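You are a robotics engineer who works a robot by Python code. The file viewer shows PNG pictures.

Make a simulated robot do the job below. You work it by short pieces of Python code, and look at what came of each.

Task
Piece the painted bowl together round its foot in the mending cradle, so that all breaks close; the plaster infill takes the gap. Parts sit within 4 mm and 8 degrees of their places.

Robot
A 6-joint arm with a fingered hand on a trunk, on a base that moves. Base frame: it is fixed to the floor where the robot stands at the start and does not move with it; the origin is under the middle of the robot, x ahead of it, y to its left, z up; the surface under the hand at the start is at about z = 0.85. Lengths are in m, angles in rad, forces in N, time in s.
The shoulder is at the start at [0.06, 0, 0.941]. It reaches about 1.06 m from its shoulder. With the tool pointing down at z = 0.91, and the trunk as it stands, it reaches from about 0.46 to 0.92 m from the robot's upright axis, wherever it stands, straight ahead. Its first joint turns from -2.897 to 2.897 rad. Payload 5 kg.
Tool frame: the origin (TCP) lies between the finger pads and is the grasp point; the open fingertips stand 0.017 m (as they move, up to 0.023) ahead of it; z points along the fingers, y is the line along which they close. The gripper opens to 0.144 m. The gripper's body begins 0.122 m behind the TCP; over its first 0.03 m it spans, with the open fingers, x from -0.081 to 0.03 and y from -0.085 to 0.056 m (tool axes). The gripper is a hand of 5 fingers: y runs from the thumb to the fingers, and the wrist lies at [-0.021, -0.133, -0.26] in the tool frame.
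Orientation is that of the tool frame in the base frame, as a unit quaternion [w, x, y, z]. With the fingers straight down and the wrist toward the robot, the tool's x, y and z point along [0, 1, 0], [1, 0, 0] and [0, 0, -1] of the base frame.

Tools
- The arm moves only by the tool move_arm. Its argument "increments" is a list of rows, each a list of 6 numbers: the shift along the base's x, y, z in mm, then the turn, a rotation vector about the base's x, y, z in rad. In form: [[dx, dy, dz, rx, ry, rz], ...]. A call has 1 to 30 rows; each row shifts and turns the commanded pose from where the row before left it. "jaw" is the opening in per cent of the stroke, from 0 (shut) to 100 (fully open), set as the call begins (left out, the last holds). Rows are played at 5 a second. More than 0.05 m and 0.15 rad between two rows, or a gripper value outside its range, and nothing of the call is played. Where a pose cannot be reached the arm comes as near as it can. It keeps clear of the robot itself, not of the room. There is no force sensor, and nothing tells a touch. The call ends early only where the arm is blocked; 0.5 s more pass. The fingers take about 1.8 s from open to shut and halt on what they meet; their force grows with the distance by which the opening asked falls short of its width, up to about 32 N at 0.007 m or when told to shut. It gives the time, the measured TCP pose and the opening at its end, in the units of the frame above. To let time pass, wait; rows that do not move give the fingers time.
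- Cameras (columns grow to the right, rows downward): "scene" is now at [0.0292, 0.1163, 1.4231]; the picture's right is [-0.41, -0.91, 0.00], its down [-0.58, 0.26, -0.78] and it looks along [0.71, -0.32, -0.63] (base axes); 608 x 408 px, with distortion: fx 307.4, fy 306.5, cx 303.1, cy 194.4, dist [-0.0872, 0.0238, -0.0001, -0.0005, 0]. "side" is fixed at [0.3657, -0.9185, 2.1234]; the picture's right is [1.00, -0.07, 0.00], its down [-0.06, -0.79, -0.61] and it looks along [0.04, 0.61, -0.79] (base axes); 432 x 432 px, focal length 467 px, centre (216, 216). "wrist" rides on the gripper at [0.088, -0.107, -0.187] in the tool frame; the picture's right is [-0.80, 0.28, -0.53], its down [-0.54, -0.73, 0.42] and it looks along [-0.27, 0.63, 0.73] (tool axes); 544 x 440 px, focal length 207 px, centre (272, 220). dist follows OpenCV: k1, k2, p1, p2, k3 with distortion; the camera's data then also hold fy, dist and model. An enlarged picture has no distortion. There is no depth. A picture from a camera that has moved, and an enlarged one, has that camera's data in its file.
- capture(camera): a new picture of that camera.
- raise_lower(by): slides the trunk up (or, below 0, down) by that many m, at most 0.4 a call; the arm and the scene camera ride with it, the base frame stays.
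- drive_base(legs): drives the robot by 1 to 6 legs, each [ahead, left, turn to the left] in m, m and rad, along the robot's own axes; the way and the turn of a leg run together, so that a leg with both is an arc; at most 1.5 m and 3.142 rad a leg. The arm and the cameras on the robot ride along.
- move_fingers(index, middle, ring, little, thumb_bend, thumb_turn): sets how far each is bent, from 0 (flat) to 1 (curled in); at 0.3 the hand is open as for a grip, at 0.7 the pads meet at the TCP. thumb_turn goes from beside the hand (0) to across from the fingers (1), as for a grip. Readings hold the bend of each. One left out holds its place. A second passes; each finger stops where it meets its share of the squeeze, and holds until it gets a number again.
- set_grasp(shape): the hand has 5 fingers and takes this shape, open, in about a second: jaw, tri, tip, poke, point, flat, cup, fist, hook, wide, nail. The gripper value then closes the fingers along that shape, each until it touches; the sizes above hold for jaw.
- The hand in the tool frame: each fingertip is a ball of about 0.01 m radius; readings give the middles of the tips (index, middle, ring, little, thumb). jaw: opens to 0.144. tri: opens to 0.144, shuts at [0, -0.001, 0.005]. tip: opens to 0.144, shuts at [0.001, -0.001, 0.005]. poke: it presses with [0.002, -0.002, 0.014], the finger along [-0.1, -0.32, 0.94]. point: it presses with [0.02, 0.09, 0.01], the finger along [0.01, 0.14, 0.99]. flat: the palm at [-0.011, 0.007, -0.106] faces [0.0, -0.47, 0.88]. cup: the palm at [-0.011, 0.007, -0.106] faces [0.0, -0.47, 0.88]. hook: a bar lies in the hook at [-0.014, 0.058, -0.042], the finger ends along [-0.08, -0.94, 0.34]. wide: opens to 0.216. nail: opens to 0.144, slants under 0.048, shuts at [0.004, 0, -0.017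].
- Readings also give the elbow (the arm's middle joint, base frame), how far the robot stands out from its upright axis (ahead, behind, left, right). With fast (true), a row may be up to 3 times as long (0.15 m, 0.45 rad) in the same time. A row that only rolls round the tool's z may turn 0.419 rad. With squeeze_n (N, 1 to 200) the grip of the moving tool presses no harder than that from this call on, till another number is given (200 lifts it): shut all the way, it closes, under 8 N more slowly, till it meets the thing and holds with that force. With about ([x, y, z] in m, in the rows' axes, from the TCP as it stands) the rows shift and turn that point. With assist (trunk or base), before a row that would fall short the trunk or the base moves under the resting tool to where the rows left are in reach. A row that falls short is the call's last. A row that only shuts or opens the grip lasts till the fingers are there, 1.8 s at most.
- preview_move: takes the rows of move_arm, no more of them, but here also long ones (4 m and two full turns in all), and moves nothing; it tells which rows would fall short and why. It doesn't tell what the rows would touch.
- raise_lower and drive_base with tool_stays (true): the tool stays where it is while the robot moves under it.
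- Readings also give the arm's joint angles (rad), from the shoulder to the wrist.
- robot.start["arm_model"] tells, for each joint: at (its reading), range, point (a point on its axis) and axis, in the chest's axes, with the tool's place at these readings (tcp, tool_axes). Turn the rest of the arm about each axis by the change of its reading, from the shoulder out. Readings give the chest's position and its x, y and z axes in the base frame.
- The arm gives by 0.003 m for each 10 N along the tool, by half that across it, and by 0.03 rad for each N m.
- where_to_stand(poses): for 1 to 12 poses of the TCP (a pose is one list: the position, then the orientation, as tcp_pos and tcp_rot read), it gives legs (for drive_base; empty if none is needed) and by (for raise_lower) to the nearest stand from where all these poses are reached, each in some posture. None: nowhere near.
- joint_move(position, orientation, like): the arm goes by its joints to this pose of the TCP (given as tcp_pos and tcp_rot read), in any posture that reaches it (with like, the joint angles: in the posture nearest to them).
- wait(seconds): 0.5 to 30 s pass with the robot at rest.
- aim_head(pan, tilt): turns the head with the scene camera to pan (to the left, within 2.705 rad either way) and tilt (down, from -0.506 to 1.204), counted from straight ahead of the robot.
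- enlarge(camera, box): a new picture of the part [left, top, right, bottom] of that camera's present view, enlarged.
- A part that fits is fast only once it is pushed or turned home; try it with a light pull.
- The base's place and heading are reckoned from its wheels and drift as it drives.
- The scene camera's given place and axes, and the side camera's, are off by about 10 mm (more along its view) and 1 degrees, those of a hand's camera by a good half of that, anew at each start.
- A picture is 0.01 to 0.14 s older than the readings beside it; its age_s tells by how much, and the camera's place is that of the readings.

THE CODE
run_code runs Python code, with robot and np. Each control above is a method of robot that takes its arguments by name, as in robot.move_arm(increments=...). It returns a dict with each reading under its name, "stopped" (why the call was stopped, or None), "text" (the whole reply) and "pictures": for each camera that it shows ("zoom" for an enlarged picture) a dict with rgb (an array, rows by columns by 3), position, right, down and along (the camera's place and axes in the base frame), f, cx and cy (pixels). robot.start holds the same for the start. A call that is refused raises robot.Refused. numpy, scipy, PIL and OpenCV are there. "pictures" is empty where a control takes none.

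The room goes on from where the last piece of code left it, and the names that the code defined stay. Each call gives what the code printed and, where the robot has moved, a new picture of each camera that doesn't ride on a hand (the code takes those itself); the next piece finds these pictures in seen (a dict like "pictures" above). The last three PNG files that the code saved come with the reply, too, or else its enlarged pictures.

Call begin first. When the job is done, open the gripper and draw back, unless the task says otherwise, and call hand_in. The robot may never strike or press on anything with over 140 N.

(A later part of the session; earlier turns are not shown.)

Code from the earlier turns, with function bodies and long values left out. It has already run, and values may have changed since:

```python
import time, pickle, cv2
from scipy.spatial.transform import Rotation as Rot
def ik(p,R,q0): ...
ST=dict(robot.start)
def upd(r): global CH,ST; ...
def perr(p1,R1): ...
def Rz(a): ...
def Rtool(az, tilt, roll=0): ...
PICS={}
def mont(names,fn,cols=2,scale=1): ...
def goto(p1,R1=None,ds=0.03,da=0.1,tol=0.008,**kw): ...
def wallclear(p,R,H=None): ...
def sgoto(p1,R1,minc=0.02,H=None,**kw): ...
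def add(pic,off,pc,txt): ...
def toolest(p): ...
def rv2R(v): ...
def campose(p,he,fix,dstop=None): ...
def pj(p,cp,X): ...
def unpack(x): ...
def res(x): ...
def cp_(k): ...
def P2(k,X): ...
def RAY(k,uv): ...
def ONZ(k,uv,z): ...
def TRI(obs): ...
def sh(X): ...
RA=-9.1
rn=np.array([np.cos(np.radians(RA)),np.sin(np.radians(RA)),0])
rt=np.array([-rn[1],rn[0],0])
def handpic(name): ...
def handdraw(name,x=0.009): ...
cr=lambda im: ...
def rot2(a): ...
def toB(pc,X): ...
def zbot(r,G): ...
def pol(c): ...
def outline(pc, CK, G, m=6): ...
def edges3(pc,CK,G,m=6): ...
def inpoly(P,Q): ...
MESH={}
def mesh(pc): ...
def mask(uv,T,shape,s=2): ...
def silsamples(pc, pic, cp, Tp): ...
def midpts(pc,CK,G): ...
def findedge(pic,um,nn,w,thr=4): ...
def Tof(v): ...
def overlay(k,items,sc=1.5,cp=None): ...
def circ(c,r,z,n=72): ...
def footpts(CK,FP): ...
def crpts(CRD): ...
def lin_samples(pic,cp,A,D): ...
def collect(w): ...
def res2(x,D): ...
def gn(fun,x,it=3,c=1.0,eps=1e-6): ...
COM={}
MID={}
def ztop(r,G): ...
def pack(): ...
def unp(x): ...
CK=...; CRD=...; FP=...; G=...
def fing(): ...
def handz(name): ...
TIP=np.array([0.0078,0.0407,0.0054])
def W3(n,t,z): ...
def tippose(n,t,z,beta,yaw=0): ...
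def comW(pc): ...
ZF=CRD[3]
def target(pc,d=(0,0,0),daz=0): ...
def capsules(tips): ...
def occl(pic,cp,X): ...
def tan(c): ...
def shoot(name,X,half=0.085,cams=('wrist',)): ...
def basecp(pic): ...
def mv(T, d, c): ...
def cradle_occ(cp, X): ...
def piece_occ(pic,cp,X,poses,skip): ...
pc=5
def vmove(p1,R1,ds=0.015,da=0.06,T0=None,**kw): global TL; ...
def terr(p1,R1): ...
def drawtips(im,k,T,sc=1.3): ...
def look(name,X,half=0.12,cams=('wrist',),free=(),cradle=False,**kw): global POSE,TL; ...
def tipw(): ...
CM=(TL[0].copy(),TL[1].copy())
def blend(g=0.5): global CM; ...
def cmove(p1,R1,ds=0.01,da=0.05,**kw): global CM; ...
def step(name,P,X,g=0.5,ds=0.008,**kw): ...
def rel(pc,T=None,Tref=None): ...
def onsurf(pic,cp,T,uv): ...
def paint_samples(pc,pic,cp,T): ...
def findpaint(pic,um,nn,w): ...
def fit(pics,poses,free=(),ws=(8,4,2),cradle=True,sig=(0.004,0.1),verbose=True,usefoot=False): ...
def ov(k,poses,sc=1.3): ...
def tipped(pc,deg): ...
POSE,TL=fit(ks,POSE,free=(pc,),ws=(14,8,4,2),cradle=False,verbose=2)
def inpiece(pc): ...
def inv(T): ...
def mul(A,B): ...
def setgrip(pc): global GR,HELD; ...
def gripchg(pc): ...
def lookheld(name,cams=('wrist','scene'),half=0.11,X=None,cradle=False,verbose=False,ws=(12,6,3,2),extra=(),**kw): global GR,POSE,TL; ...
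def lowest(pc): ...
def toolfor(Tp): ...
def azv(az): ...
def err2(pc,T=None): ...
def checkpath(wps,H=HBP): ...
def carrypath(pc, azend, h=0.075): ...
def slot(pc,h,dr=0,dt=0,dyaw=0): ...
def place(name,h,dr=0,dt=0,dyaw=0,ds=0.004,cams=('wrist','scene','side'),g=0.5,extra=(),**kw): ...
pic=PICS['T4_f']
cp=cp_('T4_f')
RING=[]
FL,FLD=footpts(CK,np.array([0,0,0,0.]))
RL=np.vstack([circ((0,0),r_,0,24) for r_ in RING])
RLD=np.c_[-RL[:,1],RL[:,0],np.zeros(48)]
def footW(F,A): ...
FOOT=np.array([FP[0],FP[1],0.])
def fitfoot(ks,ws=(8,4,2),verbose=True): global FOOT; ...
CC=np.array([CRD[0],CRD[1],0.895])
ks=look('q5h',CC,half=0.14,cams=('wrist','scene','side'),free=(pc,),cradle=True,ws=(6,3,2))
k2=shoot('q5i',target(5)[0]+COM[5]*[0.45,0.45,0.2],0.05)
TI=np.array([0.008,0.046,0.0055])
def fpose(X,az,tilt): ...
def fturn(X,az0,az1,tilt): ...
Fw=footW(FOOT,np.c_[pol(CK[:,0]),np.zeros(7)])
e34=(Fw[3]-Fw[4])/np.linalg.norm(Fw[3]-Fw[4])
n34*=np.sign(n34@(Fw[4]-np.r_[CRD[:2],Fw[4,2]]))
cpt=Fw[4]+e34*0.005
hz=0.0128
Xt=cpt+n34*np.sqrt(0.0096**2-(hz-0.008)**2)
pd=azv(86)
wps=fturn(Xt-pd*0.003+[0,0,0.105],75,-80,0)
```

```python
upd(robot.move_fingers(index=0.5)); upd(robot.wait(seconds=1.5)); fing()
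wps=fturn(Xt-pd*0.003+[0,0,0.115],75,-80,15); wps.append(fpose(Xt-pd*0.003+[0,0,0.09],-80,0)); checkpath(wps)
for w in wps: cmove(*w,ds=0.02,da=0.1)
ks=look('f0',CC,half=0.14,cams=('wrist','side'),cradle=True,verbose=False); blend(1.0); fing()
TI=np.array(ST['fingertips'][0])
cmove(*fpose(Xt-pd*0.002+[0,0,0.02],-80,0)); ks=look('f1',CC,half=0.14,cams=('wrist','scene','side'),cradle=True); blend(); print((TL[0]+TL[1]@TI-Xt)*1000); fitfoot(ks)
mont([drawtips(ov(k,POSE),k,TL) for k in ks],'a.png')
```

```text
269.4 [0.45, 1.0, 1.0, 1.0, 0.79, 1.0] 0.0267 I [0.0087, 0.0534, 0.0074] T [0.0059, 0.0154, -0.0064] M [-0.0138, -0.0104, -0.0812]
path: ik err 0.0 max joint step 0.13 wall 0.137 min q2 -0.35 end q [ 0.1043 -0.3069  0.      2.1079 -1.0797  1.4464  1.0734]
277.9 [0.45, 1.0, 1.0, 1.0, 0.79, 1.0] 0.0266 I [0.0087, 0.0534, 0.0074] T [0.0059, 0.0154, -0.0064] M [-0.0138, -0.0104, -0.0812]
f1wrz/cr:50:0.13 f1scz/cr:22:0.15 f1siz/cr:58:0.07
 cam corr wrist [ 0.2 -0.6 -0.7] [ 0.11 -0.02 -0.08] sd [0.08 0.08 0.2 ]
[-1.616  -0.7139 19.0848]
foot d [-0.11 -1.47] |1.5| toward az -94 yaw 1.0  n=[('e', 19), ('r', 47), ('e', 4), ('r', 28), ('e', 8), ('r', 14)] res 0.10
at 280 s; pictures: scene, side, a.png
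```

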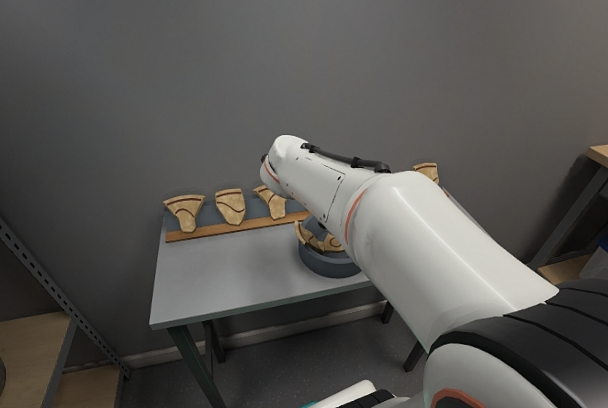

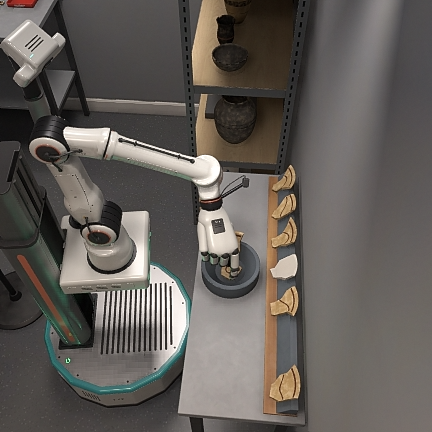

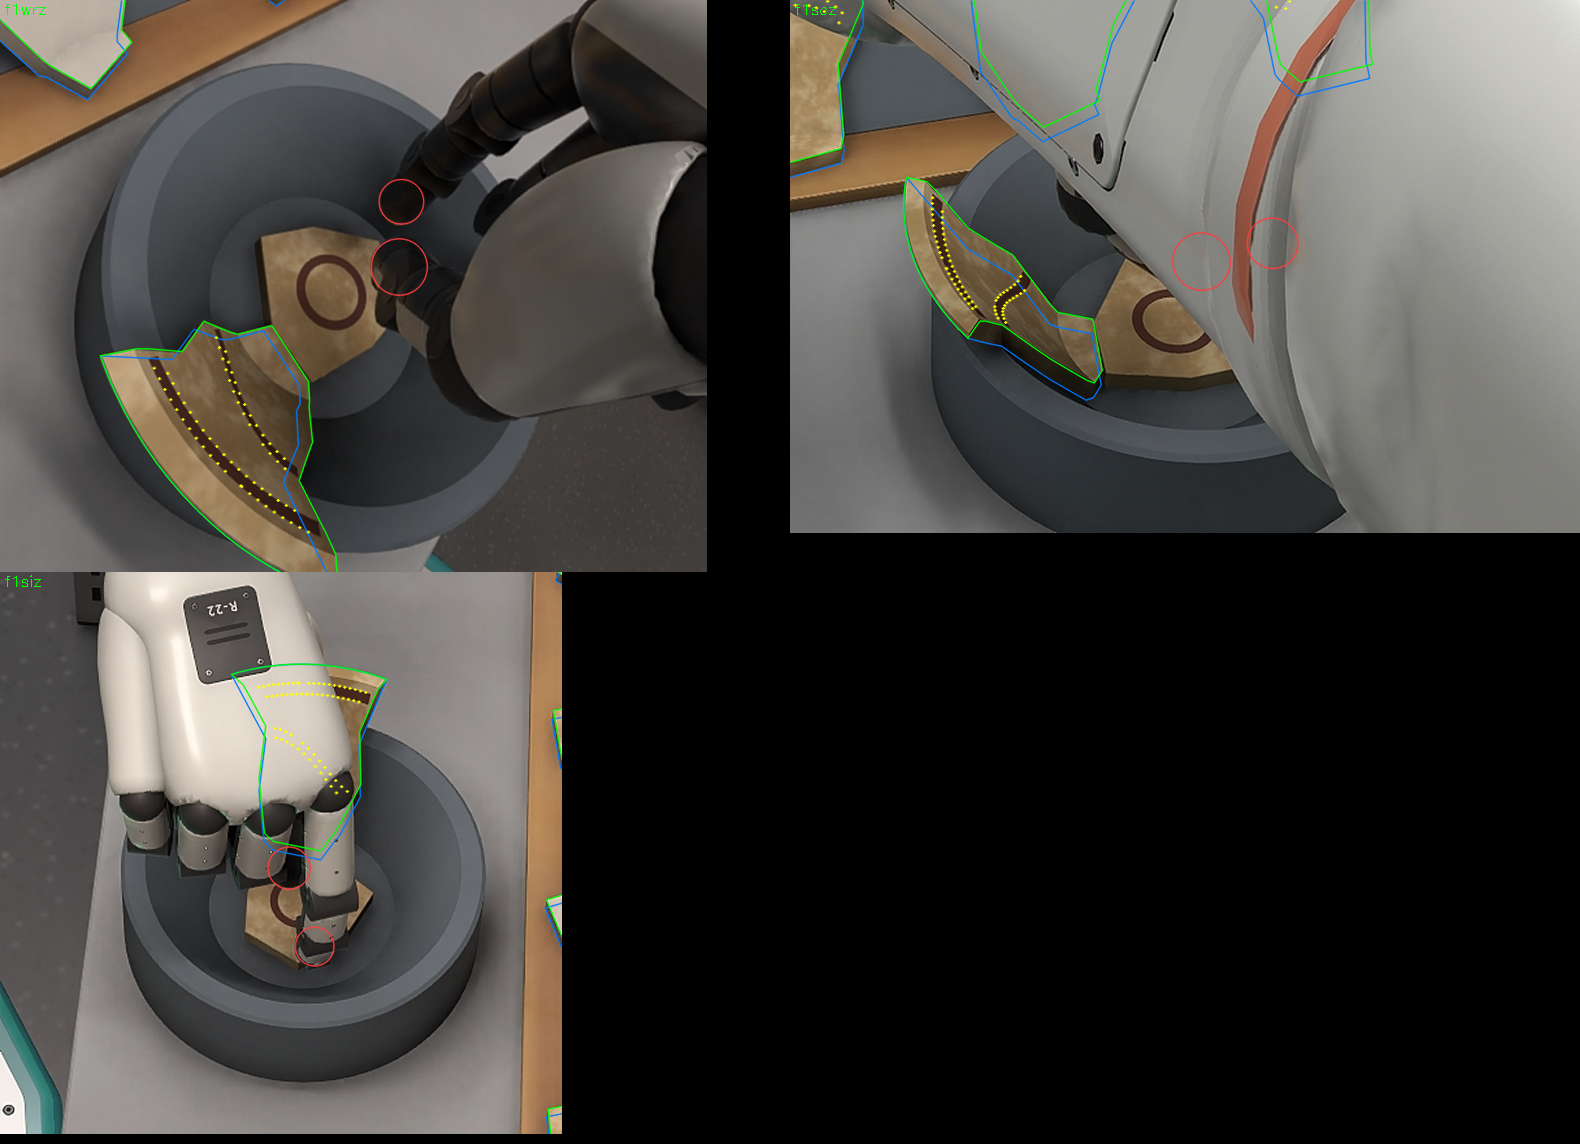

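```python
hz=0.0135; Xt=cpt+n34*np.sqrt(0.0096**2-(hz-0.008)**2); Xt[2]=ZF+hz
def fstep(name,X,az,tilt,free=(),cams=('wrist','side'),ds=0.004):
    cmove(*fpose(X,az,tilt),ds=ds); upd(robot.wait(seconds=0.5)); ks=look(name,CC,half=0.14,cams=cams,cradle=True,free=free,verbose=False,ws=(6,3,2)); blend()
    print(name,'tip err',((TL[0]+TL[1]@TI-X)*1000).round(1),*[err2(p) for p in free]); fitfoot(ks); return ks
ks=fstep('f2',Xt-pd*0.001+[0,0,0.006],-80,0)
ks=fstep('f3',Xt-pd*0.001,-80,0,free=(5,),cams=('wrist','scene','side'))
for i in range(5):
    if -(FOOT[:2]-CRD[:2])@pd[:2]<0.0004: break
    ks=fstep(f'f4{i}',Xt+pd*0.0008*i,-80,0,free=(5,),cams=('wrist','scene','side'))
fing()
mont([drawtips(ov(k,POSE),k,TL) for k in ks[:1]],'a.png',cols=1)
```

```text
f2 tip err [ 0.1  0.2 -1.3]
foot d [-0.12 -1.46] |1.5| toward az -95 yaw 0.8  n=[('e', 17), ('r', 34), ('e', 6), ('r', 10)] res 0.08
f3 tip err [-0.  -0.4 -0.7] pc5 d(rad,ccw,z) [-0.8 -0.9 -0.6] rot(rad,ccw,z) [-0.4  1.3 -0.7] max 2.0
foot d [-0.17 -1.52] |1.5| toward az -96 yaw 1.2  n=[('e', 14), ('r', 30), ('e', 1), ('r', 12), ('e', 6), ('r', 8)] res 0.08
f40 tip err [-0.3 -0.  -0.9] pc5 d(rad,ccw,z) [-0.7 -0.9 -0.5] rot(rad,ccw,z) [-0.4  1.  -0.4] max 1.8
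foot d [-0.93 -0.87] |1.3| toward az -137 yaw -0.2  n=[('e', 14), ('r', 28), ('e', 1), ('r', 10), ('e', 5), ('r', 7)] res 0.10
f41 tip err [ 0.  -0.3  0.4] pc5 d(rad,ccw,z) [-0.  -1.1 -0. ] rot(rad,ccw,z) [-0.3 -0.2 -0.9] max 1.5
foot d [-3.17  1.28] |3.4| toward az 158 yaw -0.9  n=[('e', 11), ('r', 28), ('e', 2), ('r', 13), ('e', 4), ('r', 8)] res 0.10
285.2 [0.5, 1.0, 1.0, 1.0, 0.79, 1.0] 0.0194 I [0.0087, 0.0467, 0.0062] T [0.0059, 0.0154, -0.0064] M [-0.0138, -0.0104, -0.0812]
at 285 s; pictures: scene, side, a.png
```

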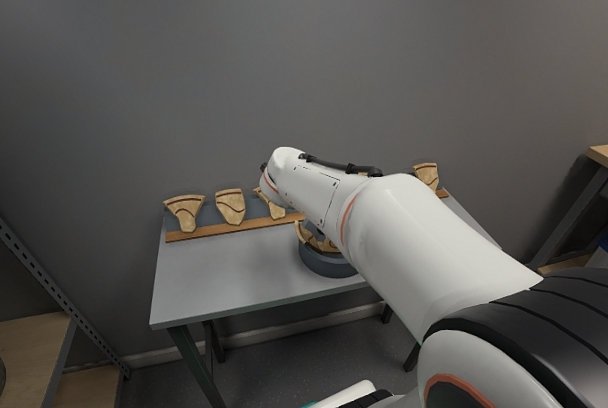

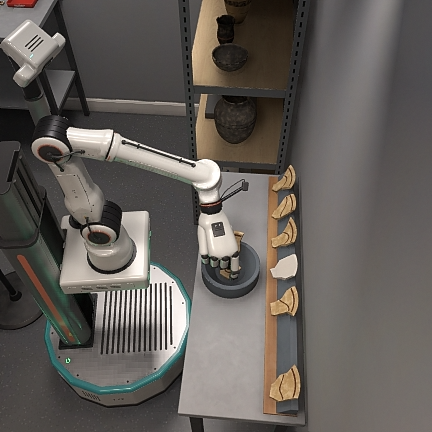

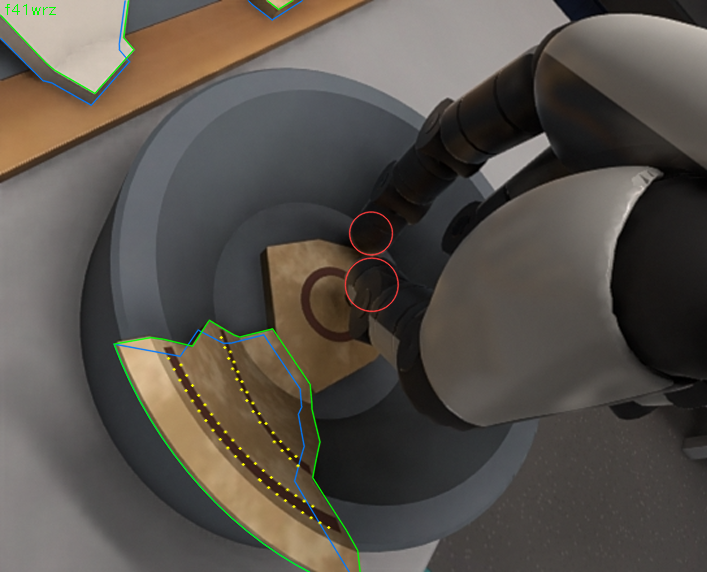

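```python
from scipy.spatial import cKDTree
TI=np.array([0.008,0.046,0.0058])
cmove(CM[0]+[0,0,0.012]-pd*0.0,CM[1],ds=0.004); cmove(CM[0]+[0,0,0.10],CM[1],ds=0.015)
def surfpts(pc):
    P=outline(pc,CK,G,12); g_=np.mgrid[-0.1:0.1:0.0015,-0.1:0.1:0.0015].reshape(2,-1).T; g_=np.vstack([g_[inpoly(P,g_)>0],P]); r=np.linalg.norm(g_,axis=1)
    return np.vstack([np.c_[g_,ztop(r,G)],np.c_[g_,zbot(r,G)]])
SURF={p:surfpts(p) for p in range(7)}; KD={p:cKDTree(SURF[p]) for p in range(7)}
def balls(tips):
    I=np.array(tips[0]);T=np.array(tips[4]); D_=I+[0,0.011,-0.017]; P_=I+[0,0.018,-0.051]; M_=np.array([0.012,0.044,-0.11])
    ip=np.array([0.002,-0.017+0.55*T[1],-0.03]); mc=np.array([0.003,-0.038+0.2*min(T[1],0),-0.068]); b=np.array([0.008,-0.048,-0.135])
    C=[('idx',I,D_,0.0098),('idx2',D_,P_,0.0108),('idx3',P_,M_,0.012),('th',T,ip,0.011),('th2',ip,mc,0.013),('th3',mc+[0,0,-0.012],b,0.022)]
    for x,dz in ((-0.014,0),(-0.036,0),(-0.056,-0.008)):
        C+=[('curl',np.array([x,0.044,-0.11]),np.array([x,0.032,-0.043+dz]),0.012),('curl',np.array([x,0.032,-0.043+dz]),np.array([x,-0.007,-0.054+dz]),0.012)]
    o=[]
    for nm,a,b,r in C:
        for u in np.linspace(0,1,int(np.linalg.norm(b-a)/0.005)+2): o.append((nm,a+(b-a)*u,r))
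    return np.array([i[0] for i in o]),np.array([i[1] for i in o]),np.array([i[2] for i in o])
prof=np.array([[0,CRD[3]],[CRD[2],CRD[3]],[CRD[4],CRD[5]],[0.0905,CRD[5]],[0.0905,0.85]]); PROF=np.vstack([a+(b-a)*np.linspace(0,1,80)[:,None] for a,b in zip(prof[:-1],prof[1:])]); KDC=cKDTree(PROF)
def clear(T,tips=None,skip=()):
    nm,B,r=balls(tips or ST['fingertips']); W=B@T[1].T+T[0]; o={}
    d=KDC.query(np.c_[np.linalg.norm(W[:,:2]-CRD[:2],axis=1),W[:,2]])[0]-r; o['cradle']=(round(d.min()*1000,1),str(nm[d.argmin()]))
    for p,(t,R) in POSE.items():
        if p in skip: continue
        d=KD[p].query((W-t)@R)[0]-r
        if d.min()<0.03: o[p]=(round(d.min()*1000,1),str(nm[d.argmin()]))
    return o
ks=look('f5',CC,half=0.14,cams=('wrist','side'),cradle=True,free=(5,),verbose=False); blend(); fitfoot(ks); print(err2(5))
def footpush(j,u,hz=0.0135):
    Fw=footW(FOOT,np.c_[pol(CK[:,0]),np.zeros(7)]); a,b=Fw[j],Fw[(j+1)%7]; e=(b-a)/np.linalg.norm(b-a); n=np.array([-e[1],e[0],0])
    X=a+(b-a)*u+n*np.sqrt(0.0096**2-(hz-0.008)**2); X[2]=ZF+hz; return X,n
Xt,n_=footpush(6,0.2); print(Xt,np.degrees(np.arctan2(n_[1],n_[0])))
for az in (-130,-145,-160,-175,-190):
    for tl in (-8,0,8): print(az,tl,clear(fpose(Xt+n_*0.002,az,tl)),ik(*fpose(Xt,az,tl),ST['joint angles'])[1]<1e-4)
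```

```text
foot d [-3.22  1.32] |3.5| toward az 158 yaw -1.0  n=[('e', 30), ('r', 44), ('e', 18), ('r', 46)] res 0.08
pc5 d(rad,ccw,z) [-0.  -1.1  0.2] rot(rad,ccw,z) [-0.2 -0.2 -1. ] max 1.7
[ 0.421  -0.1422  0.8798] 151.471034983251
-130 -8 {'cradle': (np.float64(-5.6), 'th2'), 5: (np.float64(-12.7), 'th2')} True
-130 0 {'cradle': (np.float64(1.8), 'th2'), 5: (np.float64(-5.2), 'th2')} True
-130 8 {'cradle': (np.float64(3.2), 'idx'), 5: (np.float64(1.2), 'th')} True
-145 -8 {'cradle': (np.float64(1.9), 'th2'), 5: (np.float64(-10.9), 'curl')} True
-145 0 {'cradle': (np.float64(3.3), 'idx'), 5: (np.float64(-7.4), 'curl')} True
-145 8 {'cradle': (np.float64(3.2), 'idx'), 5: (np.float64(0.5), 'curl')} True
-160 -8 {'cradle': (np.float64(3.2), 'idx'), 5: (np.float64(-11.8), 'curl')} True
-160 0 {'cradle': (np.float64(3.1), 'idx'), 5: (np.float64(-6.8), 'curl')} True
-160 8 {'cradle': (np.float64(3.1), 'idx'), 5: (np.float64(0.1), 'curl')} True
-175 -8 {'cradle': (np.float64(2.9), 'idx'), 5: (np.float64(-10.5), 'curl')} True
-175 0 {'cradle': (np.float64(2.9), 'idx'), 5: (np.float64(-8.2), 'curl')} True
-175 8 {'cradle': (np.float64(2.0), 'idx2'), 5: (np.float64(-4.5), 'curl')} True
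-190 -8 {'cradle': (np.float64(2.7), 'idx'), 5: (np.float64(-3.9), 'curl')} True
-190 0 {'cradle': (np.float64(2.7), 'idx'), 5: (np.float64(-3.8), 'curl')} True
-190 8 {'cradle': (np.float64(0.9), 'idx2'), 5: (np.float64(-5.2), 'curl')} True
at 288 s; pictures: scene, side, 694_zoom.png, 696_zoom.png
```

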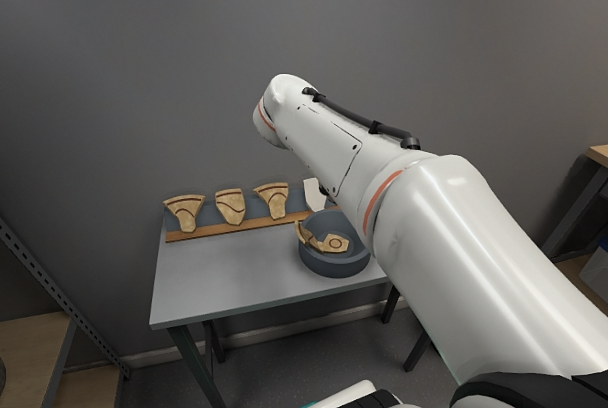

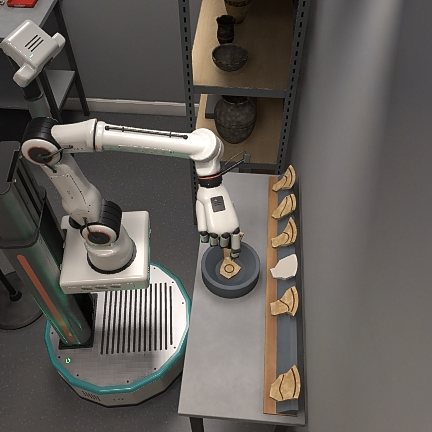

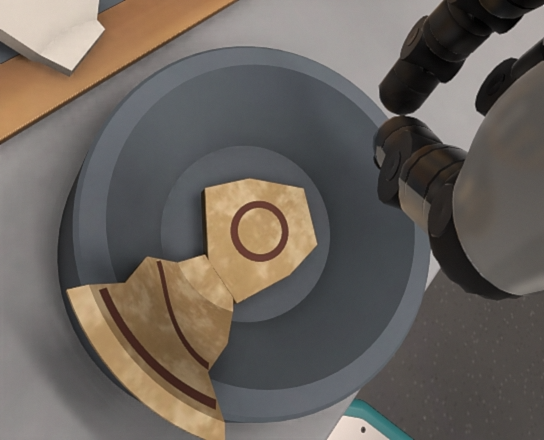

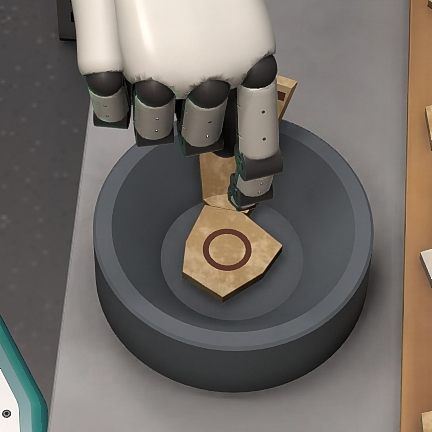

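```python
def fpose(X,az,tilt,roll=0): R=Rtool(az,tilt,roll); return np.array(X)-R@TI,R
res_=[]
for az in range(-210,-100,10):
    for tl in (0,6,12,18,24):
        for ro in (-30,-20,-10,0,10,20,30):
            T=fpose(Xt+n_*0.0015,az,tl,ro); c=clear(T); T2=fpose(Xt-n_*0.004,az,tl,ro); c2=clear(T2)
            res_.append((min(c['cradle'][0]+5,min(c.get(5,(30,))[0],c2.get(5,(30,))[0])),az,tl,ro,c))
res_.sort(key=lambda r:-r[0]+0.02*abs(r[3]))
for r in res_[:8]: print(r,ik(*fpose(Xt,*r[1:4]),ST['joint angles']))
```

```text
(np.float64(8.1), -140, 18, 0, {'cradle': (np.float64(3.1), 'idx'), 5: (np.float64(8.4), 'th')}) (array([ 0.1565, -0.0628,  0.    ,  1.9951, -0.7797,  1.7263,  1.8203]), np.float64(1.5746373532973113e-10))
(np.float64(8.1), -130, 24, 0, {'cradle': (np.float64(3.1), 'idx'), 5: (np.float64(9.7), 'th')}) (array([ 0.2169, -0.1573,  0.    ,  2.0707, -0.6818,  1.5993,  1.6356]), np.float64(1.2465499654808277e-12))
(np.float64(8.1), -120, 24, 0, {'cradle': (np.float64(3.1), 'idx'), 5: (np.float64(9.4), 'th')}) (array([ 0.2196, -0.1886,  0.    ,  2.1002, -0.6821,  1.5552,  1.4847]), np.float64(5.128568755239779e-08))
(np.float64(8.1), -110, 24, 0, {'cradle': (np.float64(3.1), 'idx'), 5: (np.float64(10.3), 'th')}) (array([ 0.2276, -0.2191,  0.    ,  2.1281, -0.6754,  1.5079,  1.328 ]), np.float64(2.765577425915071e-13))
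(np.float64(8.2), -120, 24, 10, {'cradle': (np.float64(3.2), 'idx'), 5: (np.float64(9.0), 'th')}) (array([ 0.1673, -0.3061,  0.    ,  2.2243, -0.6891,  1.4044,  1.7201]), np.float64(6.417201330332171e-09))
(np.float64(8.2), -110, 24, 10, {'cradle': (np.float64(3.2), 'idx'), 5: (np.float64(10.7), 'th')}) (array([ 0.1985, -0.3466,  0.    ,  2.2571, -0.6562,  1.346 ,  1.5361]), np.float64(8.744563458920482e-09))
(np.float64(8.1), -180, 6, -10, {'cradle': (np.float64(3.1), 'idx'), 5: (np.float64(8.7), 'curl')}) (array([ 0.3056,  0.2861,  0.    ,  1.6384, -0.8188,  2.2295,  1.9764]), np.float64(1.4052674633022322e-10))
(np.float64(8.1), -170, 6, -10, {'cradle': (np.float64(3.1), 'idx'), 5: (np.float64(9.7), 'curl')}) (array([ 0.2576,  0.2679,  0.    ,  1.6627, -0.8741,  2.2082,  1.8693]), np.float64(4.225860543779515e-11))
at 288 s; pictures: none, as the robot has not moved
```

```python
wps=[fpose(Xt+n_*0.0005+[0,0,0.11],-110,12),fpose(Xt+n_*0.0005+[0,0,0.085],-140,18)]; checkpath(wps)
for w in wps: cmove(*w,ds=0.02,da=0.1)
ks=look('f6',CC,half=0.14,cams=('wrist','side'),cradle=True,verbose=False); blend(1.0); fing()
ks=fstep('f7',Xt+n_*0.0012+[0,0,0.02],-140,18,ds=0.01)
ks=fstep('f8',Xt+n_*0.0015+[0,0,0.006],-140,18)
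ks=fstep('f9',Xt+n_*0.0012+[0,0,0.0005],-140,18)
for i in range(7):
    if (FOOT[:2]-CRD[:2])@n_[:2]<0.0005: break
    ks=fstep(f'fa{i}',Xt-n_*0.0008*(i+0.5)+[0,0,0.0005],-140,18)
fing()
mont([drawtips(ov(k,POSE),k,TL) for k in ks],'a.png')
```

```text
path: ik err 0.0 max joint step 0.08 wall 0.109 min q2 -0.3 end q [ 0.1561 -0.103   0.      1.8269 -0.9151  2.0084  1.632 ]
291.2 [0.5, 1.0, 1.0, 1.0, 0.79, 1.0] 0.0193 I [0.0087, 0.0467, 0.0062] T [0.0059, 0.0154, -0.0064] M [-0.0138, -0.0104, -0.0812]
f7 tip err [0.4 2.2 0.4]
foot d [-3.24  1.4 ] |3.5| toward az 157 yaw -0.8  n=[('e', 24), ('r', 44), ('e', 17), ('r', 45)] res 0.08
f8 tip err [ 0.9 -0.9 -0.2]
foot d [-3.25  1.36] |3.5| toward az 157 yaw -0.8  n=[('e', 14), ('r', 45), ('e', 12), ('r', 47)] res 0.10
f9 tip err [-0.4  0.1 -0.1]
foot d [-3.26  1.4 ] |3.6| toward az 157 yaw -0.9  n=[('e', 14), ('r', 44), ('e', 15), ('r', 48)] res 0.10
fa0 tip err [-0.4 -0.6 -0. ]
foot d [-3.12  1.33] |3.4| toward az 157 yaw -1.0  n=[('e', 12), ('r', 44), ('e', 15), ('r', 44)] res 0.08
fa1 tip err [-0.2  0.2  0.4]
foot d [-3.12  1.32] |3.4| toward az 157 yaw -1.0  n=[('e', 12), ('r', 44), ('e', 14), ('r', 44)] res 0.09
fa2 tip err [-0.9  0.5  0.4]
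foot d [-3.12  1.31] |3.4| toward az 157 yaw -1.0  n=[('e', 12), ('r', 45), ('e', 14), ('r', 43)] res 0.09
fa3 tip err [-0.6 -0.3  0.1]
foot d [-1.67  0.23] |1.7| toward az 172 yaw -0.9  n=[('e', 11), ('r', 43), ('e', 13), ('r', 47)] res 0.11
fa4 tip err [-0.2  0.2  0.4]
foot d [-1.38  0.03] |1.4| toward az 179 yaw -0.9  n=[('e', 12), ('r', 38), ('e', 14), ('r', 44)] res 0.10
fa5 tip err [-0.2 -0.4  0.1]
foot d [-0.25 -0.94] |1.0| toward az -105 yaw -0.8  n=[('e', 12), ('r', 45), ('e', 13), ('r', 47)] res 0.09
302.7 [0.5, 1.0, 1.0, 1.0, 0.79, 1.0] 0.0189 I [0.0086, 0.0461, 0.0067] T [0.0059, 0.0154, -0.0064] M [-0.0138, -0.0104, -0.0812]
at 303 s; pictures: scene, side, a.png
```

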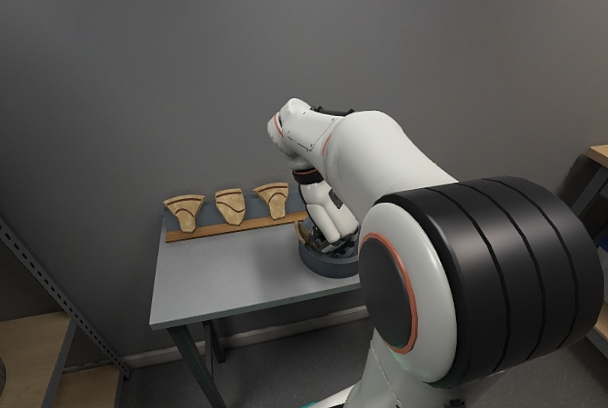

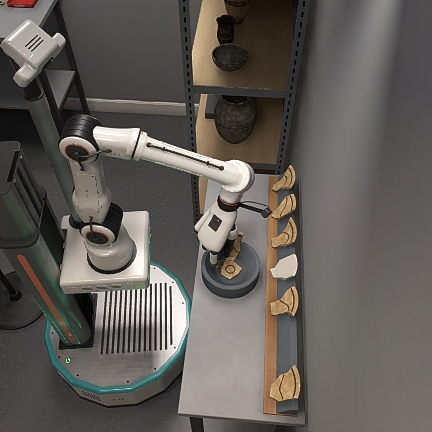

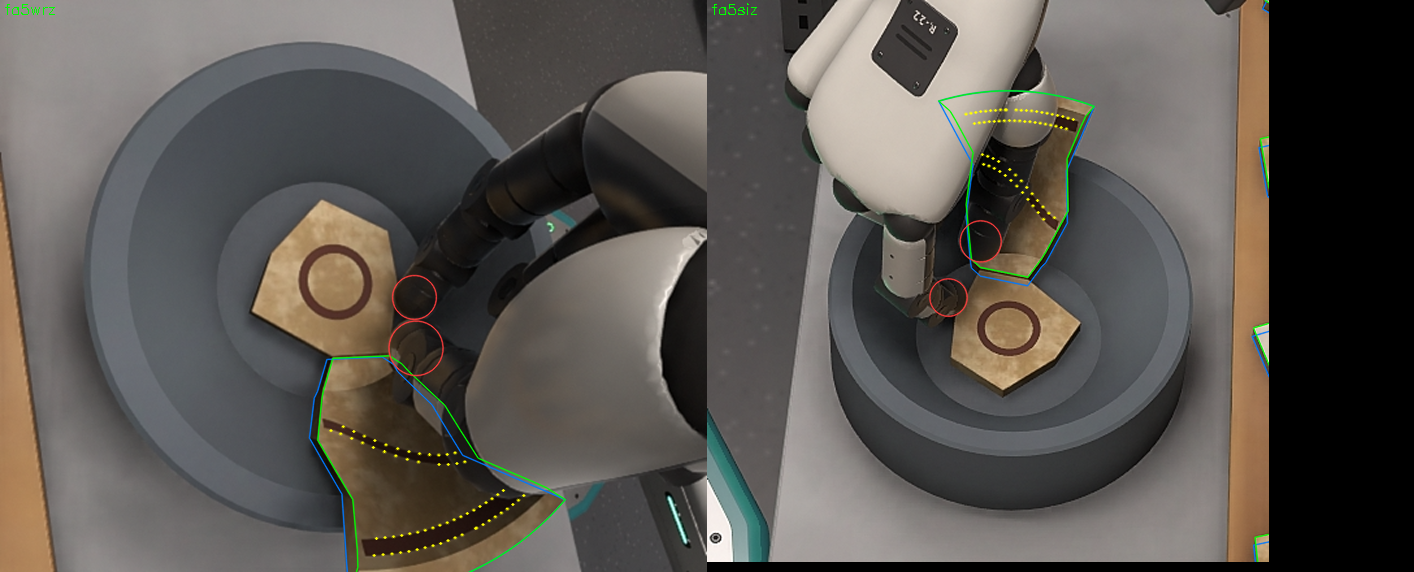

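```python
BYAW=-0.9
def target(pc,d=(0,0,0),daz=0): return np.array([CRD[0],CRD[1],ZF])+d,Rz(BYAW)
def err2(pc,T=None):
    T=T or POSE[pc]; c=COM[pc]; t0,R0_=target(pc); d=T[1]@c+T[0]-(t0+R0_@c); r_=azv(MID[pc]); t_=azv(MID[pc]+90); rv=np.degrees(Rot.from_matrix(T[1]@R0_.T).as_rotvec())
    V=MESH[pc][0]; mx=np.linalg.norm(V@T[1].T+T[0]-V@R0_.T-t0,axis=1).max()
    return f'pc{pc} d(rad,ccw,z) {(np.array([d@r_,d@t_,d[2]])*1000).round(1)} rot(rad,ccw,z) {np.array([rv@r_,rv@t_,rv[2]]).round(1)} max {mx*1000:.1f}'
cmove(CM[0]+n_*0.001+[0,0,0.006],CM[1],ds=0.003); cmove(CM[0]+[0,0,0.13],CM[1],ds=0.015)
ks=look('fb',CC,half=0.14,cams=('wrist','side'),cradle=True,free=(5,),verbose=False); blend(); fitfoot(ks); print(err2(5))
def resethand():
    upd(robot.move_arm(increments=[[0]*6],squeeze_n=200))
    upd(robot.move_arm(increments=[[0]*6],jaw=50)); upd(robot.wait(seconds=1))
    upd(robot.move_fingers(thumb_bend=0.4,thumb_turn=1.0)); 
    upd(robot.move_fingers(index=0.53,middle=1,ring=1,little=1))
    for i in range(8):
        upd(robot.wait(seconds=1.5))
        if min(ST['bend'][1:4])>=0.99: break
    upd(robot.move_fingers(thumb_bend=0.6)); upd(robot.wait(seconds=1))
    upd(robot.move_arm(increments=[[0]*6],squeeze_n=12)); fing()
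def toolaz(R): 
    return np.degrees(np.arctan2(R[1,0],R[0,0]))-90
def torack(pc,az0,side=1):
    tc=comW(pc)@rt; n=max(1,int(np.ceil(abs(RA-az0)/45))); c0=CM[0]+CM[1]@TIP; c0[2]=max(c0[2],1.01); c1=W3(0.57,np.clip(tc,-0.25,0.15),1.02); w=[]
    for i in range(1,n+1):
        R=Rtool(az0+(RA-az0)*i/n,15 if i<n else 8); w.append((c0+(c1-c0)*i/n-R@TIP,R))
    w.append(tippose(0.668,tc+0.03*side,0.975,16)); wc=checkpath(w); assert wc>0.012
    for x in w: cmove(*x,ds=0.025,da=0.1)
def enter(pc,side=1):
    tc=comW(pc)@rt; Xc=comW(pc); o=0.03*side
    upd(robot.wait(seconds=0.5)); look(f'p{pc}a',Xc,verbose=False); blend(0.8); print('hover',sh(tipw()))
    step(f'p{pc}b',tippose(0.679,tc+o,0.955,16),Xc)
    step(f'p{pc}d',tippose(0.6812,tc+o,0.942,16),Xc)
    step(f'p{pc}e',tippose(0.6812,tc+o,0.928,15),Xc)
    step(f'p{pc}f',tippose(0.6785,tc+o*0.93,0.9138,9),Xc)
    ks=step(f'p{pc}h',tippose(0.6795,tc,0.9132,9),Xc,free=(pc,),cams=('wrist','scene')); print(rel(pc),inpiece(pc)); fing()
    return ks
resethand()
print(ST['text'])
```

```text
foot d [-0.05 -1.08] |1.1| toward az -92 yaw -1.1  n=[('e', 17), ('r', 45), ('e', 18), ('r', 48)] res 0.09
pc5 d(rad,ccw,z) [-0.2 -0.  -0.3] rot(rad,ccw,z) [0.3 0.1 0. ] max 0.6
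317.4 [0.53, 1.0, 1.0, 1.0, 0.6, 1.0] 0.0561 I [0.0093, 0.0414, 0.0058] T [0.0002, -0.0301, 0.0044] M [-0.0137, -0.0101, -0.0818]
time: 317.4
tcp_pos: [0.4518, -0.1088, 1.0346]
tcp_rot: [-0.141, 0.894, -0.42, 0.067]
gripper_width: 0.0561
shape: fingers
bend: [0.53, 1.0, 1.0, 1.0, 0.6, 1.0]
fingertips: [[0.0093, 0.0414, 0.0058], [-0.0137, -0.0101, -0.0818], [-0.035, -0.0139, -0.0894], [-0.0516, -0.014, -0.0946], [0.0002, -0.0301, 0.0044]]
joint angles: [0.155, -0.089, 0.0, 1.689, -1.025, 2.194, 1.499]
elbow: [0.0661, -0.0006, 1.2996]
joints allow a turn about the tool's z of: [2.094, -1.047]
trunk travel left (down, up): [-0.35, 0.24]
robot x, y, heading: [-0.0046, -0.0008, -0.001]
stands out: [0.567, 0.319, 0.319, 0.319]
chest position: [0.001, 0.0017, 0.9409]
chest axes: [[1.0, 0.0, -0.0005], [0.0, 1.0, -0.0002], [0.0005, 0.0002, 1.0]]
head pan, tilt: [-0.421, 0.684]
at 317 s; pictures: scene, side, 762_zoom.png, 764_zoom.png
```

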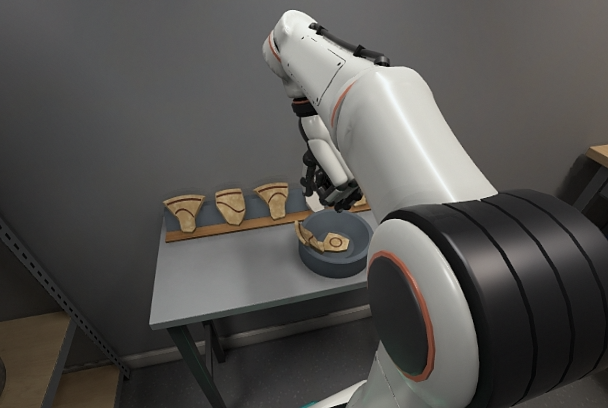

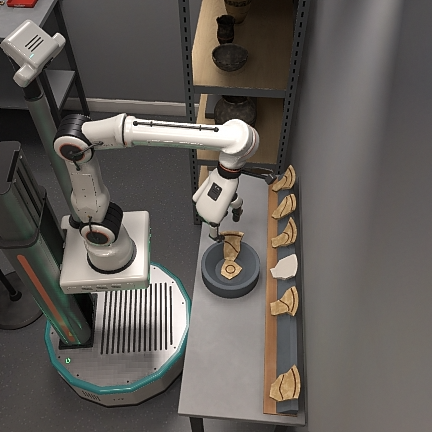

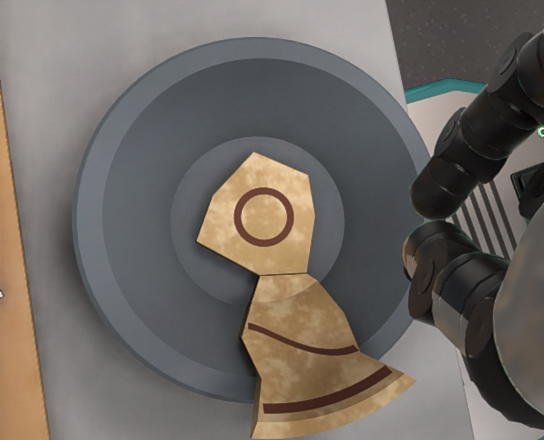

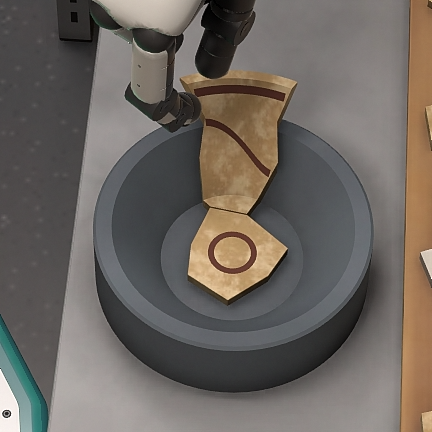

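```python
pc=4
torack(pc,-140); ks=enter(pc)
def drag(pc,n_end=0.6617,yaw=-6):
    tc=comW(pc)@rt; Xc=comW(pc)
    for i,(n,z,b,y) in enumerate(((0.6745,0.9132,7,0),(0.669,0.9133,3,yaw/3),(0.665,0.9134,0,yaw*2/3),(n_end,0.9135,-4,yaw))):
        old=tipw().copy(); cmove(*tippose(n,tc,z,b,y),ds=0.002,da=0.03); upd(robot.wait(seconds=0.5))
        POSE[pc]=(POSE[pc][0]+rn*(n-old@rn)*(0.5 if i==0 else 0.9),POSE[pc][1])
        ks=look(f'p{pc}i{i}',Xc,free=(pc,),cams=('wrist','scene','side'),ws=(14,10,6,3,2),verbose=(i==3)); blend(); print(sh(tipw()),rel(pc),inpiece(pc))
    fing(); return ks
ks=drag(pc)
mont([drawtips(ov(k,POSE),k,TL) for k in ks],'a.png')
```

```text
path: ik err 0.0 max joint step 0.2 wall 0.015 min q2 -0.17 end q [ 0.6907 -0.024   0.      1.9688  0.7603  0.6196 -1.3447]
hover [ 0.6693 -0.1752  0.9743]
p4b tip [ 0.6786 -0.176   0.9552] err mm [-0.4  0.3  0.2] deg [-0.15 -0.   -0.17]
p4d tip [ 0.6812 -0.1759  0.9415] err mm [ 0.   0.4 -0.5] deg [-0.1  -0.05 -0.14]
p4e tip [ 0.6812 -0.1773  0.9285] err mm [-0.  -1.   0.5] deg [-0.04 -0.16 -0.17]
p4f tip [ 0.6795 -0.1778  0.9139] err mm [1.  0.5 0.1] deg [ 0.5  -0.12  0.36]
p4h tip [ 0.6784 -0.2066  0.9121] err mm [-1.1 -0.3 -1.1] deg [0.15 0.06 0.01]
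com shift(n,t,z) [-0.  -0.1 -0.5] rot(n,t,z) [-0.6  0.2 -0.4] index: below rim 10.3 out 14.5 daz 0.9 | thumb: below rim 59.2 out -34.2 daz -13.3
331.3 [0.53, 1.0, 1.0, 1.0, 0.6, 1.0] 0.0562 I [0.0093, 0.0414, 0.0058] T [-0.0003, -0.0287, 0.0042] M [-0.0137, -0.0101, -0.0818]
[ 0.6736 -0.2071  0.9123] com shift(n,t,z) [-3.9 -0.1 -0.2] rot(n,t,z) [-0.9 -0.8 -0.8] index: below rim 12.5 out 13.4 daz 0.0 | thumb: below rim 59.1 out -38.2 daz -14.7
[ 0.6687 -0.2063  0.9145] com shift(n,t,z) [-8.7  0.2 -0.6] rot(n,t,z) [-0.9 -0.3 -0.1] index: below rim 9.3 out 13.0 daz 0.5 | thumb: below rim 53.1 out -41.7 daz -9.8
[ 0.6657 -0.2079  0.9129] com shift(n,t,z) [-10.8  -0.1  -0.3] rot(n,t,z) [-0.8 -0.7 -0.8] index: below rim 12.5 out 11.8 daz 0.0 | thumb: below rim 51.7 out -44.2 daz -7.6
p4i3wrz/4:35:0.14 p4i3wrzP/4:63:0.14 p4i3scz/4:50:0.17 p4i3sczP/4:42:0.20 p4i3siz/4:15:0.94
 cam corr wrist [-0.4 -1.1 -0.4] [ 0.02 -0.01 -0.03] sd [0.29 0.13 0.37]
 piece 4 sd [0.28 0.2  0.35] [0.32 0.34 0.29]
[ 0.6606 -0.2066  0.9136] com shift(n,t,z) [-14.7   0.3   0.4] rot(n,t,z) [-0.8 -1.3 -0.6] index: below rim 12.7 out 12.8 daz -0.4 | thumb: below rim 48.7 out -47.7 daz -2.6
337.6 [0.53, 1.0, 1.0, 1.0, 0.6, 1.0] 0.0555 I [0.0075, 0.0414, 0.0061] T [0.0003, -0.0287, 0.0045] M [-0.0137, -0.0101, -0.0818]
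at 338 s; pictures: scene, side, a.png
```

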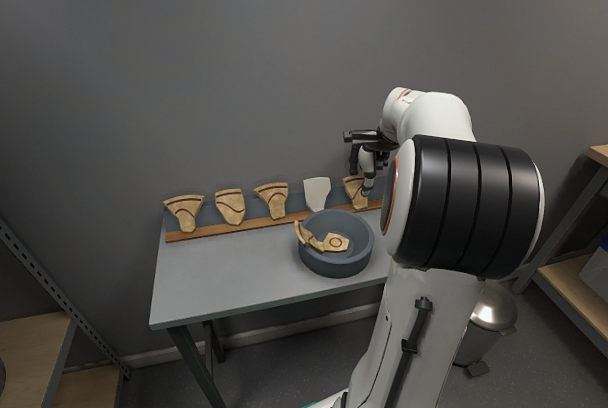

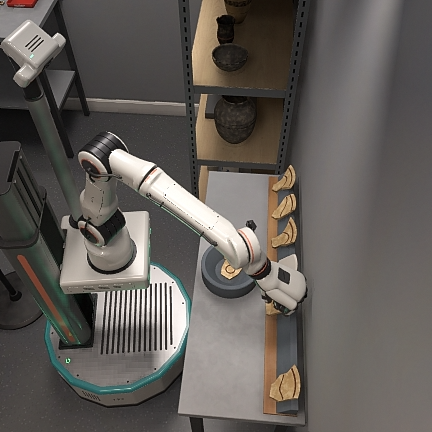

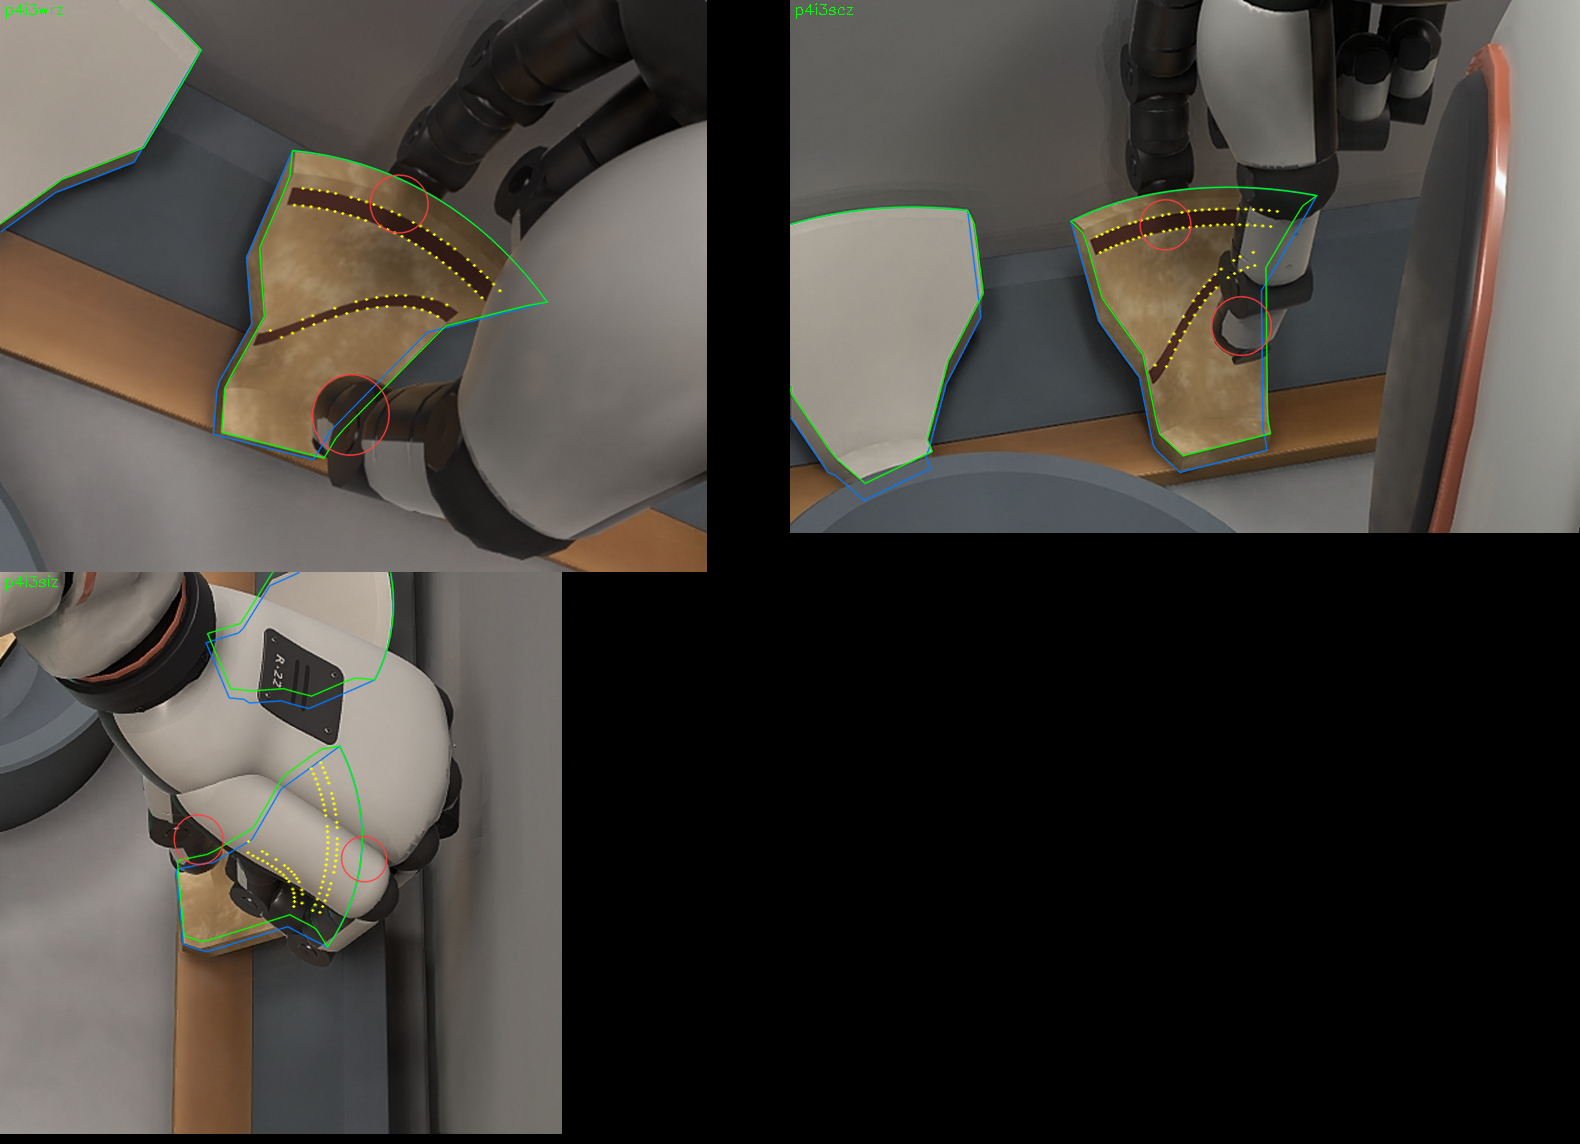

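```python
def pinch(pc):
    Xc=comW(pc)
    upd(robot.move_fingers(thumb_bend=0.75)); upd(robot.wait(seconds=0.5))
    upd(robot.move_fingers(thumb_bend=0.82)); upd(robot.wait(seconds=1.5)); fing()
    upd(robot.move_fingers(index=0.68)); upd(robot.wait(seconds=1.5)); fing()
    ks=look(f'p{pc}q',Xc,cams=('wrist','scene','side'),free=(pc,),ws=(14,10,5,2),verbose=False); print(rel(pc),inpiece(pc))
    upd(robot.move_arm(increments=[[0]*6],squeeze_n=25)); upd(robot.wait(seconds=1.5))
    upd(robot.move_fingers(index=0.68)); upd(robot.wait(seconds=1.5)); fing()
    ks=look(f'p{pc}u',Xc,cams=('wrist','scene','side'),free=(pc,),ws=(14,10,5,2),verbose=False); print(rel(pc),inpiece(pc)); setgrip(pc); blend()
    return ks
def lift(pc,n=6):
    for i in range(n):
        cmove(CM[0]+W3(0,0,0.004),CM[1],ds=0.002); upd(robot.wait(seconds=1))
        ks=lookheld(f'p{pc}v{i}',cams=('wrist','scene'),ws=(18,12,6,3,2)); print('   ',rel(pc),lowest(pc))
        if lowest(pc)>0.863: break
    fing(); return ks
ks=pinch(pc); ks=lift(pc)
mont([drawtips(ov(k,POSE),k,TL) for k in ks],'a.png')
```

```text
342.0 [0.53, 1.0, 1.0, 1.0, 0.82, 1.0] 0.0111 I [0.0078, 0.0405, 0.0064] T [0.0063, 0.0188, -0.0095] M [-0.0139, -0.0095, -0.0825]
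344.5 [0.53, 1.0, 1.0, 1.0, 0.81, 1.0] 0.0127 I [0.0134, 0.0392, 0.0072] T [0.0062, 0.0185, -0.0098] M [-0.0139, -0.0095, -0.0825]
com shift(n,t,z) [-16.5   0.2  -0.6] rot(n,t,z) [-0.2  0.9  6.4] index: below rim 11.4 out 11.4 daz 0.7 | thumb: below rim 9.7 out -16.1 daz -1.1
348.9 [0.53, 1.0, 1.0, 1.0, 0.81, 1.0] 0.0117 I [0.0114, 0.0386, 0.008] T [0.005, 0.0194, -0.0107] M [-0.0143, -0.0086, -0.0821]
com shift(n,t,z) [-18.5  -0.2  -1.3] rot(n,t,z) [-1.4  2.   5.1] index: below rim 9.6 out 10.8 daz 0.4 | thumb: below rim 5.9 out -16.3 daz -1.8
p4v0 in-hand change com [-0.2  0.2  1.3] rot [-1.2  0.8 -1. ] | index: below rim 10.4 out 10.7 daz 0.7 | thumb: below rim 5.8 out -16.1 daz -0.8
    com shift(n,t,z) [-18.4   0.3  -0.8] rot(n,t,z) [-0.7  0.8  6. ] 0.8577
p4v1 in-hand change com [0.5 2.7 2.1] rot [-4.8  1.4 -0.8] | index: below rim 11.4 out 10.5 daz 0.5 | thumb: below rim 5.5 out -16.2 daz -1.0
    com shift(n,t,z) [-15.2   0.1   2.1] rot(n,t,z) [-0.1 -4.2  6.7] 0.8575
p4v2 in-hand change com [0.4 1.9 1.5] rot [-2.8  1.1 -0.6] | index: below rim 11.7 out 9.9 daz 0.5 | thumb: below rim 4.5 out -16.4 daz -0.8
    com shift(n,t,z) [-13.8   0.3   3.9] rot(n,t,z) [ 0.6 -7.1  7.2] 0.8575
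p4v3 in-hand change com [0.2 2.  1.5] rot [-2.9  0.6 -0.4] | index: below rim 12.0 out 9.4 daz 0.5 | thumb: below rim 3.4 out -16.6 daz -0.7
    com shift(n,t,z) [-11.2   0.9   5.8] rot(n,t,z) [  0.8 -10.1   7.6] 0.8577
p4v4 in-hand change com [ 0.  -0.  -0.2] rot [-0.2  0.   0. ] | index: below rim 12.3 out 9.6 daz 0.5 | thumb: below rim 3.6 out -16.3 daz -0.7
    com shift(n,t,z) [-11.6   0.9   9.8] rot(n,t,z) [  0.7 -10.3   7.5] 0.8615
p4v5 in-hand change com [-0.  0.  0.] rot [ 0.  0. -0.] | index: below rim 12.2 out 9.6 daz 0.5 | thumb: below rim 3.5 out -16.4 daz -0.7
    com shift(n,t,z) [-11.2   0.6  14.4] rot(n,t,z) [  0.7 -10.3   7.5] 0.8661
360.4 [0.53, 1.0, 1.0, 1.0, 0.81, 1.0] 0.0109 I [0.0119, 0.0376, 0.0091] T [0.0055, 0.018, -0.009] M [-0.0143, -0.0086, -0.0821]
at 360 s; pictures: scene, side, a.png
```

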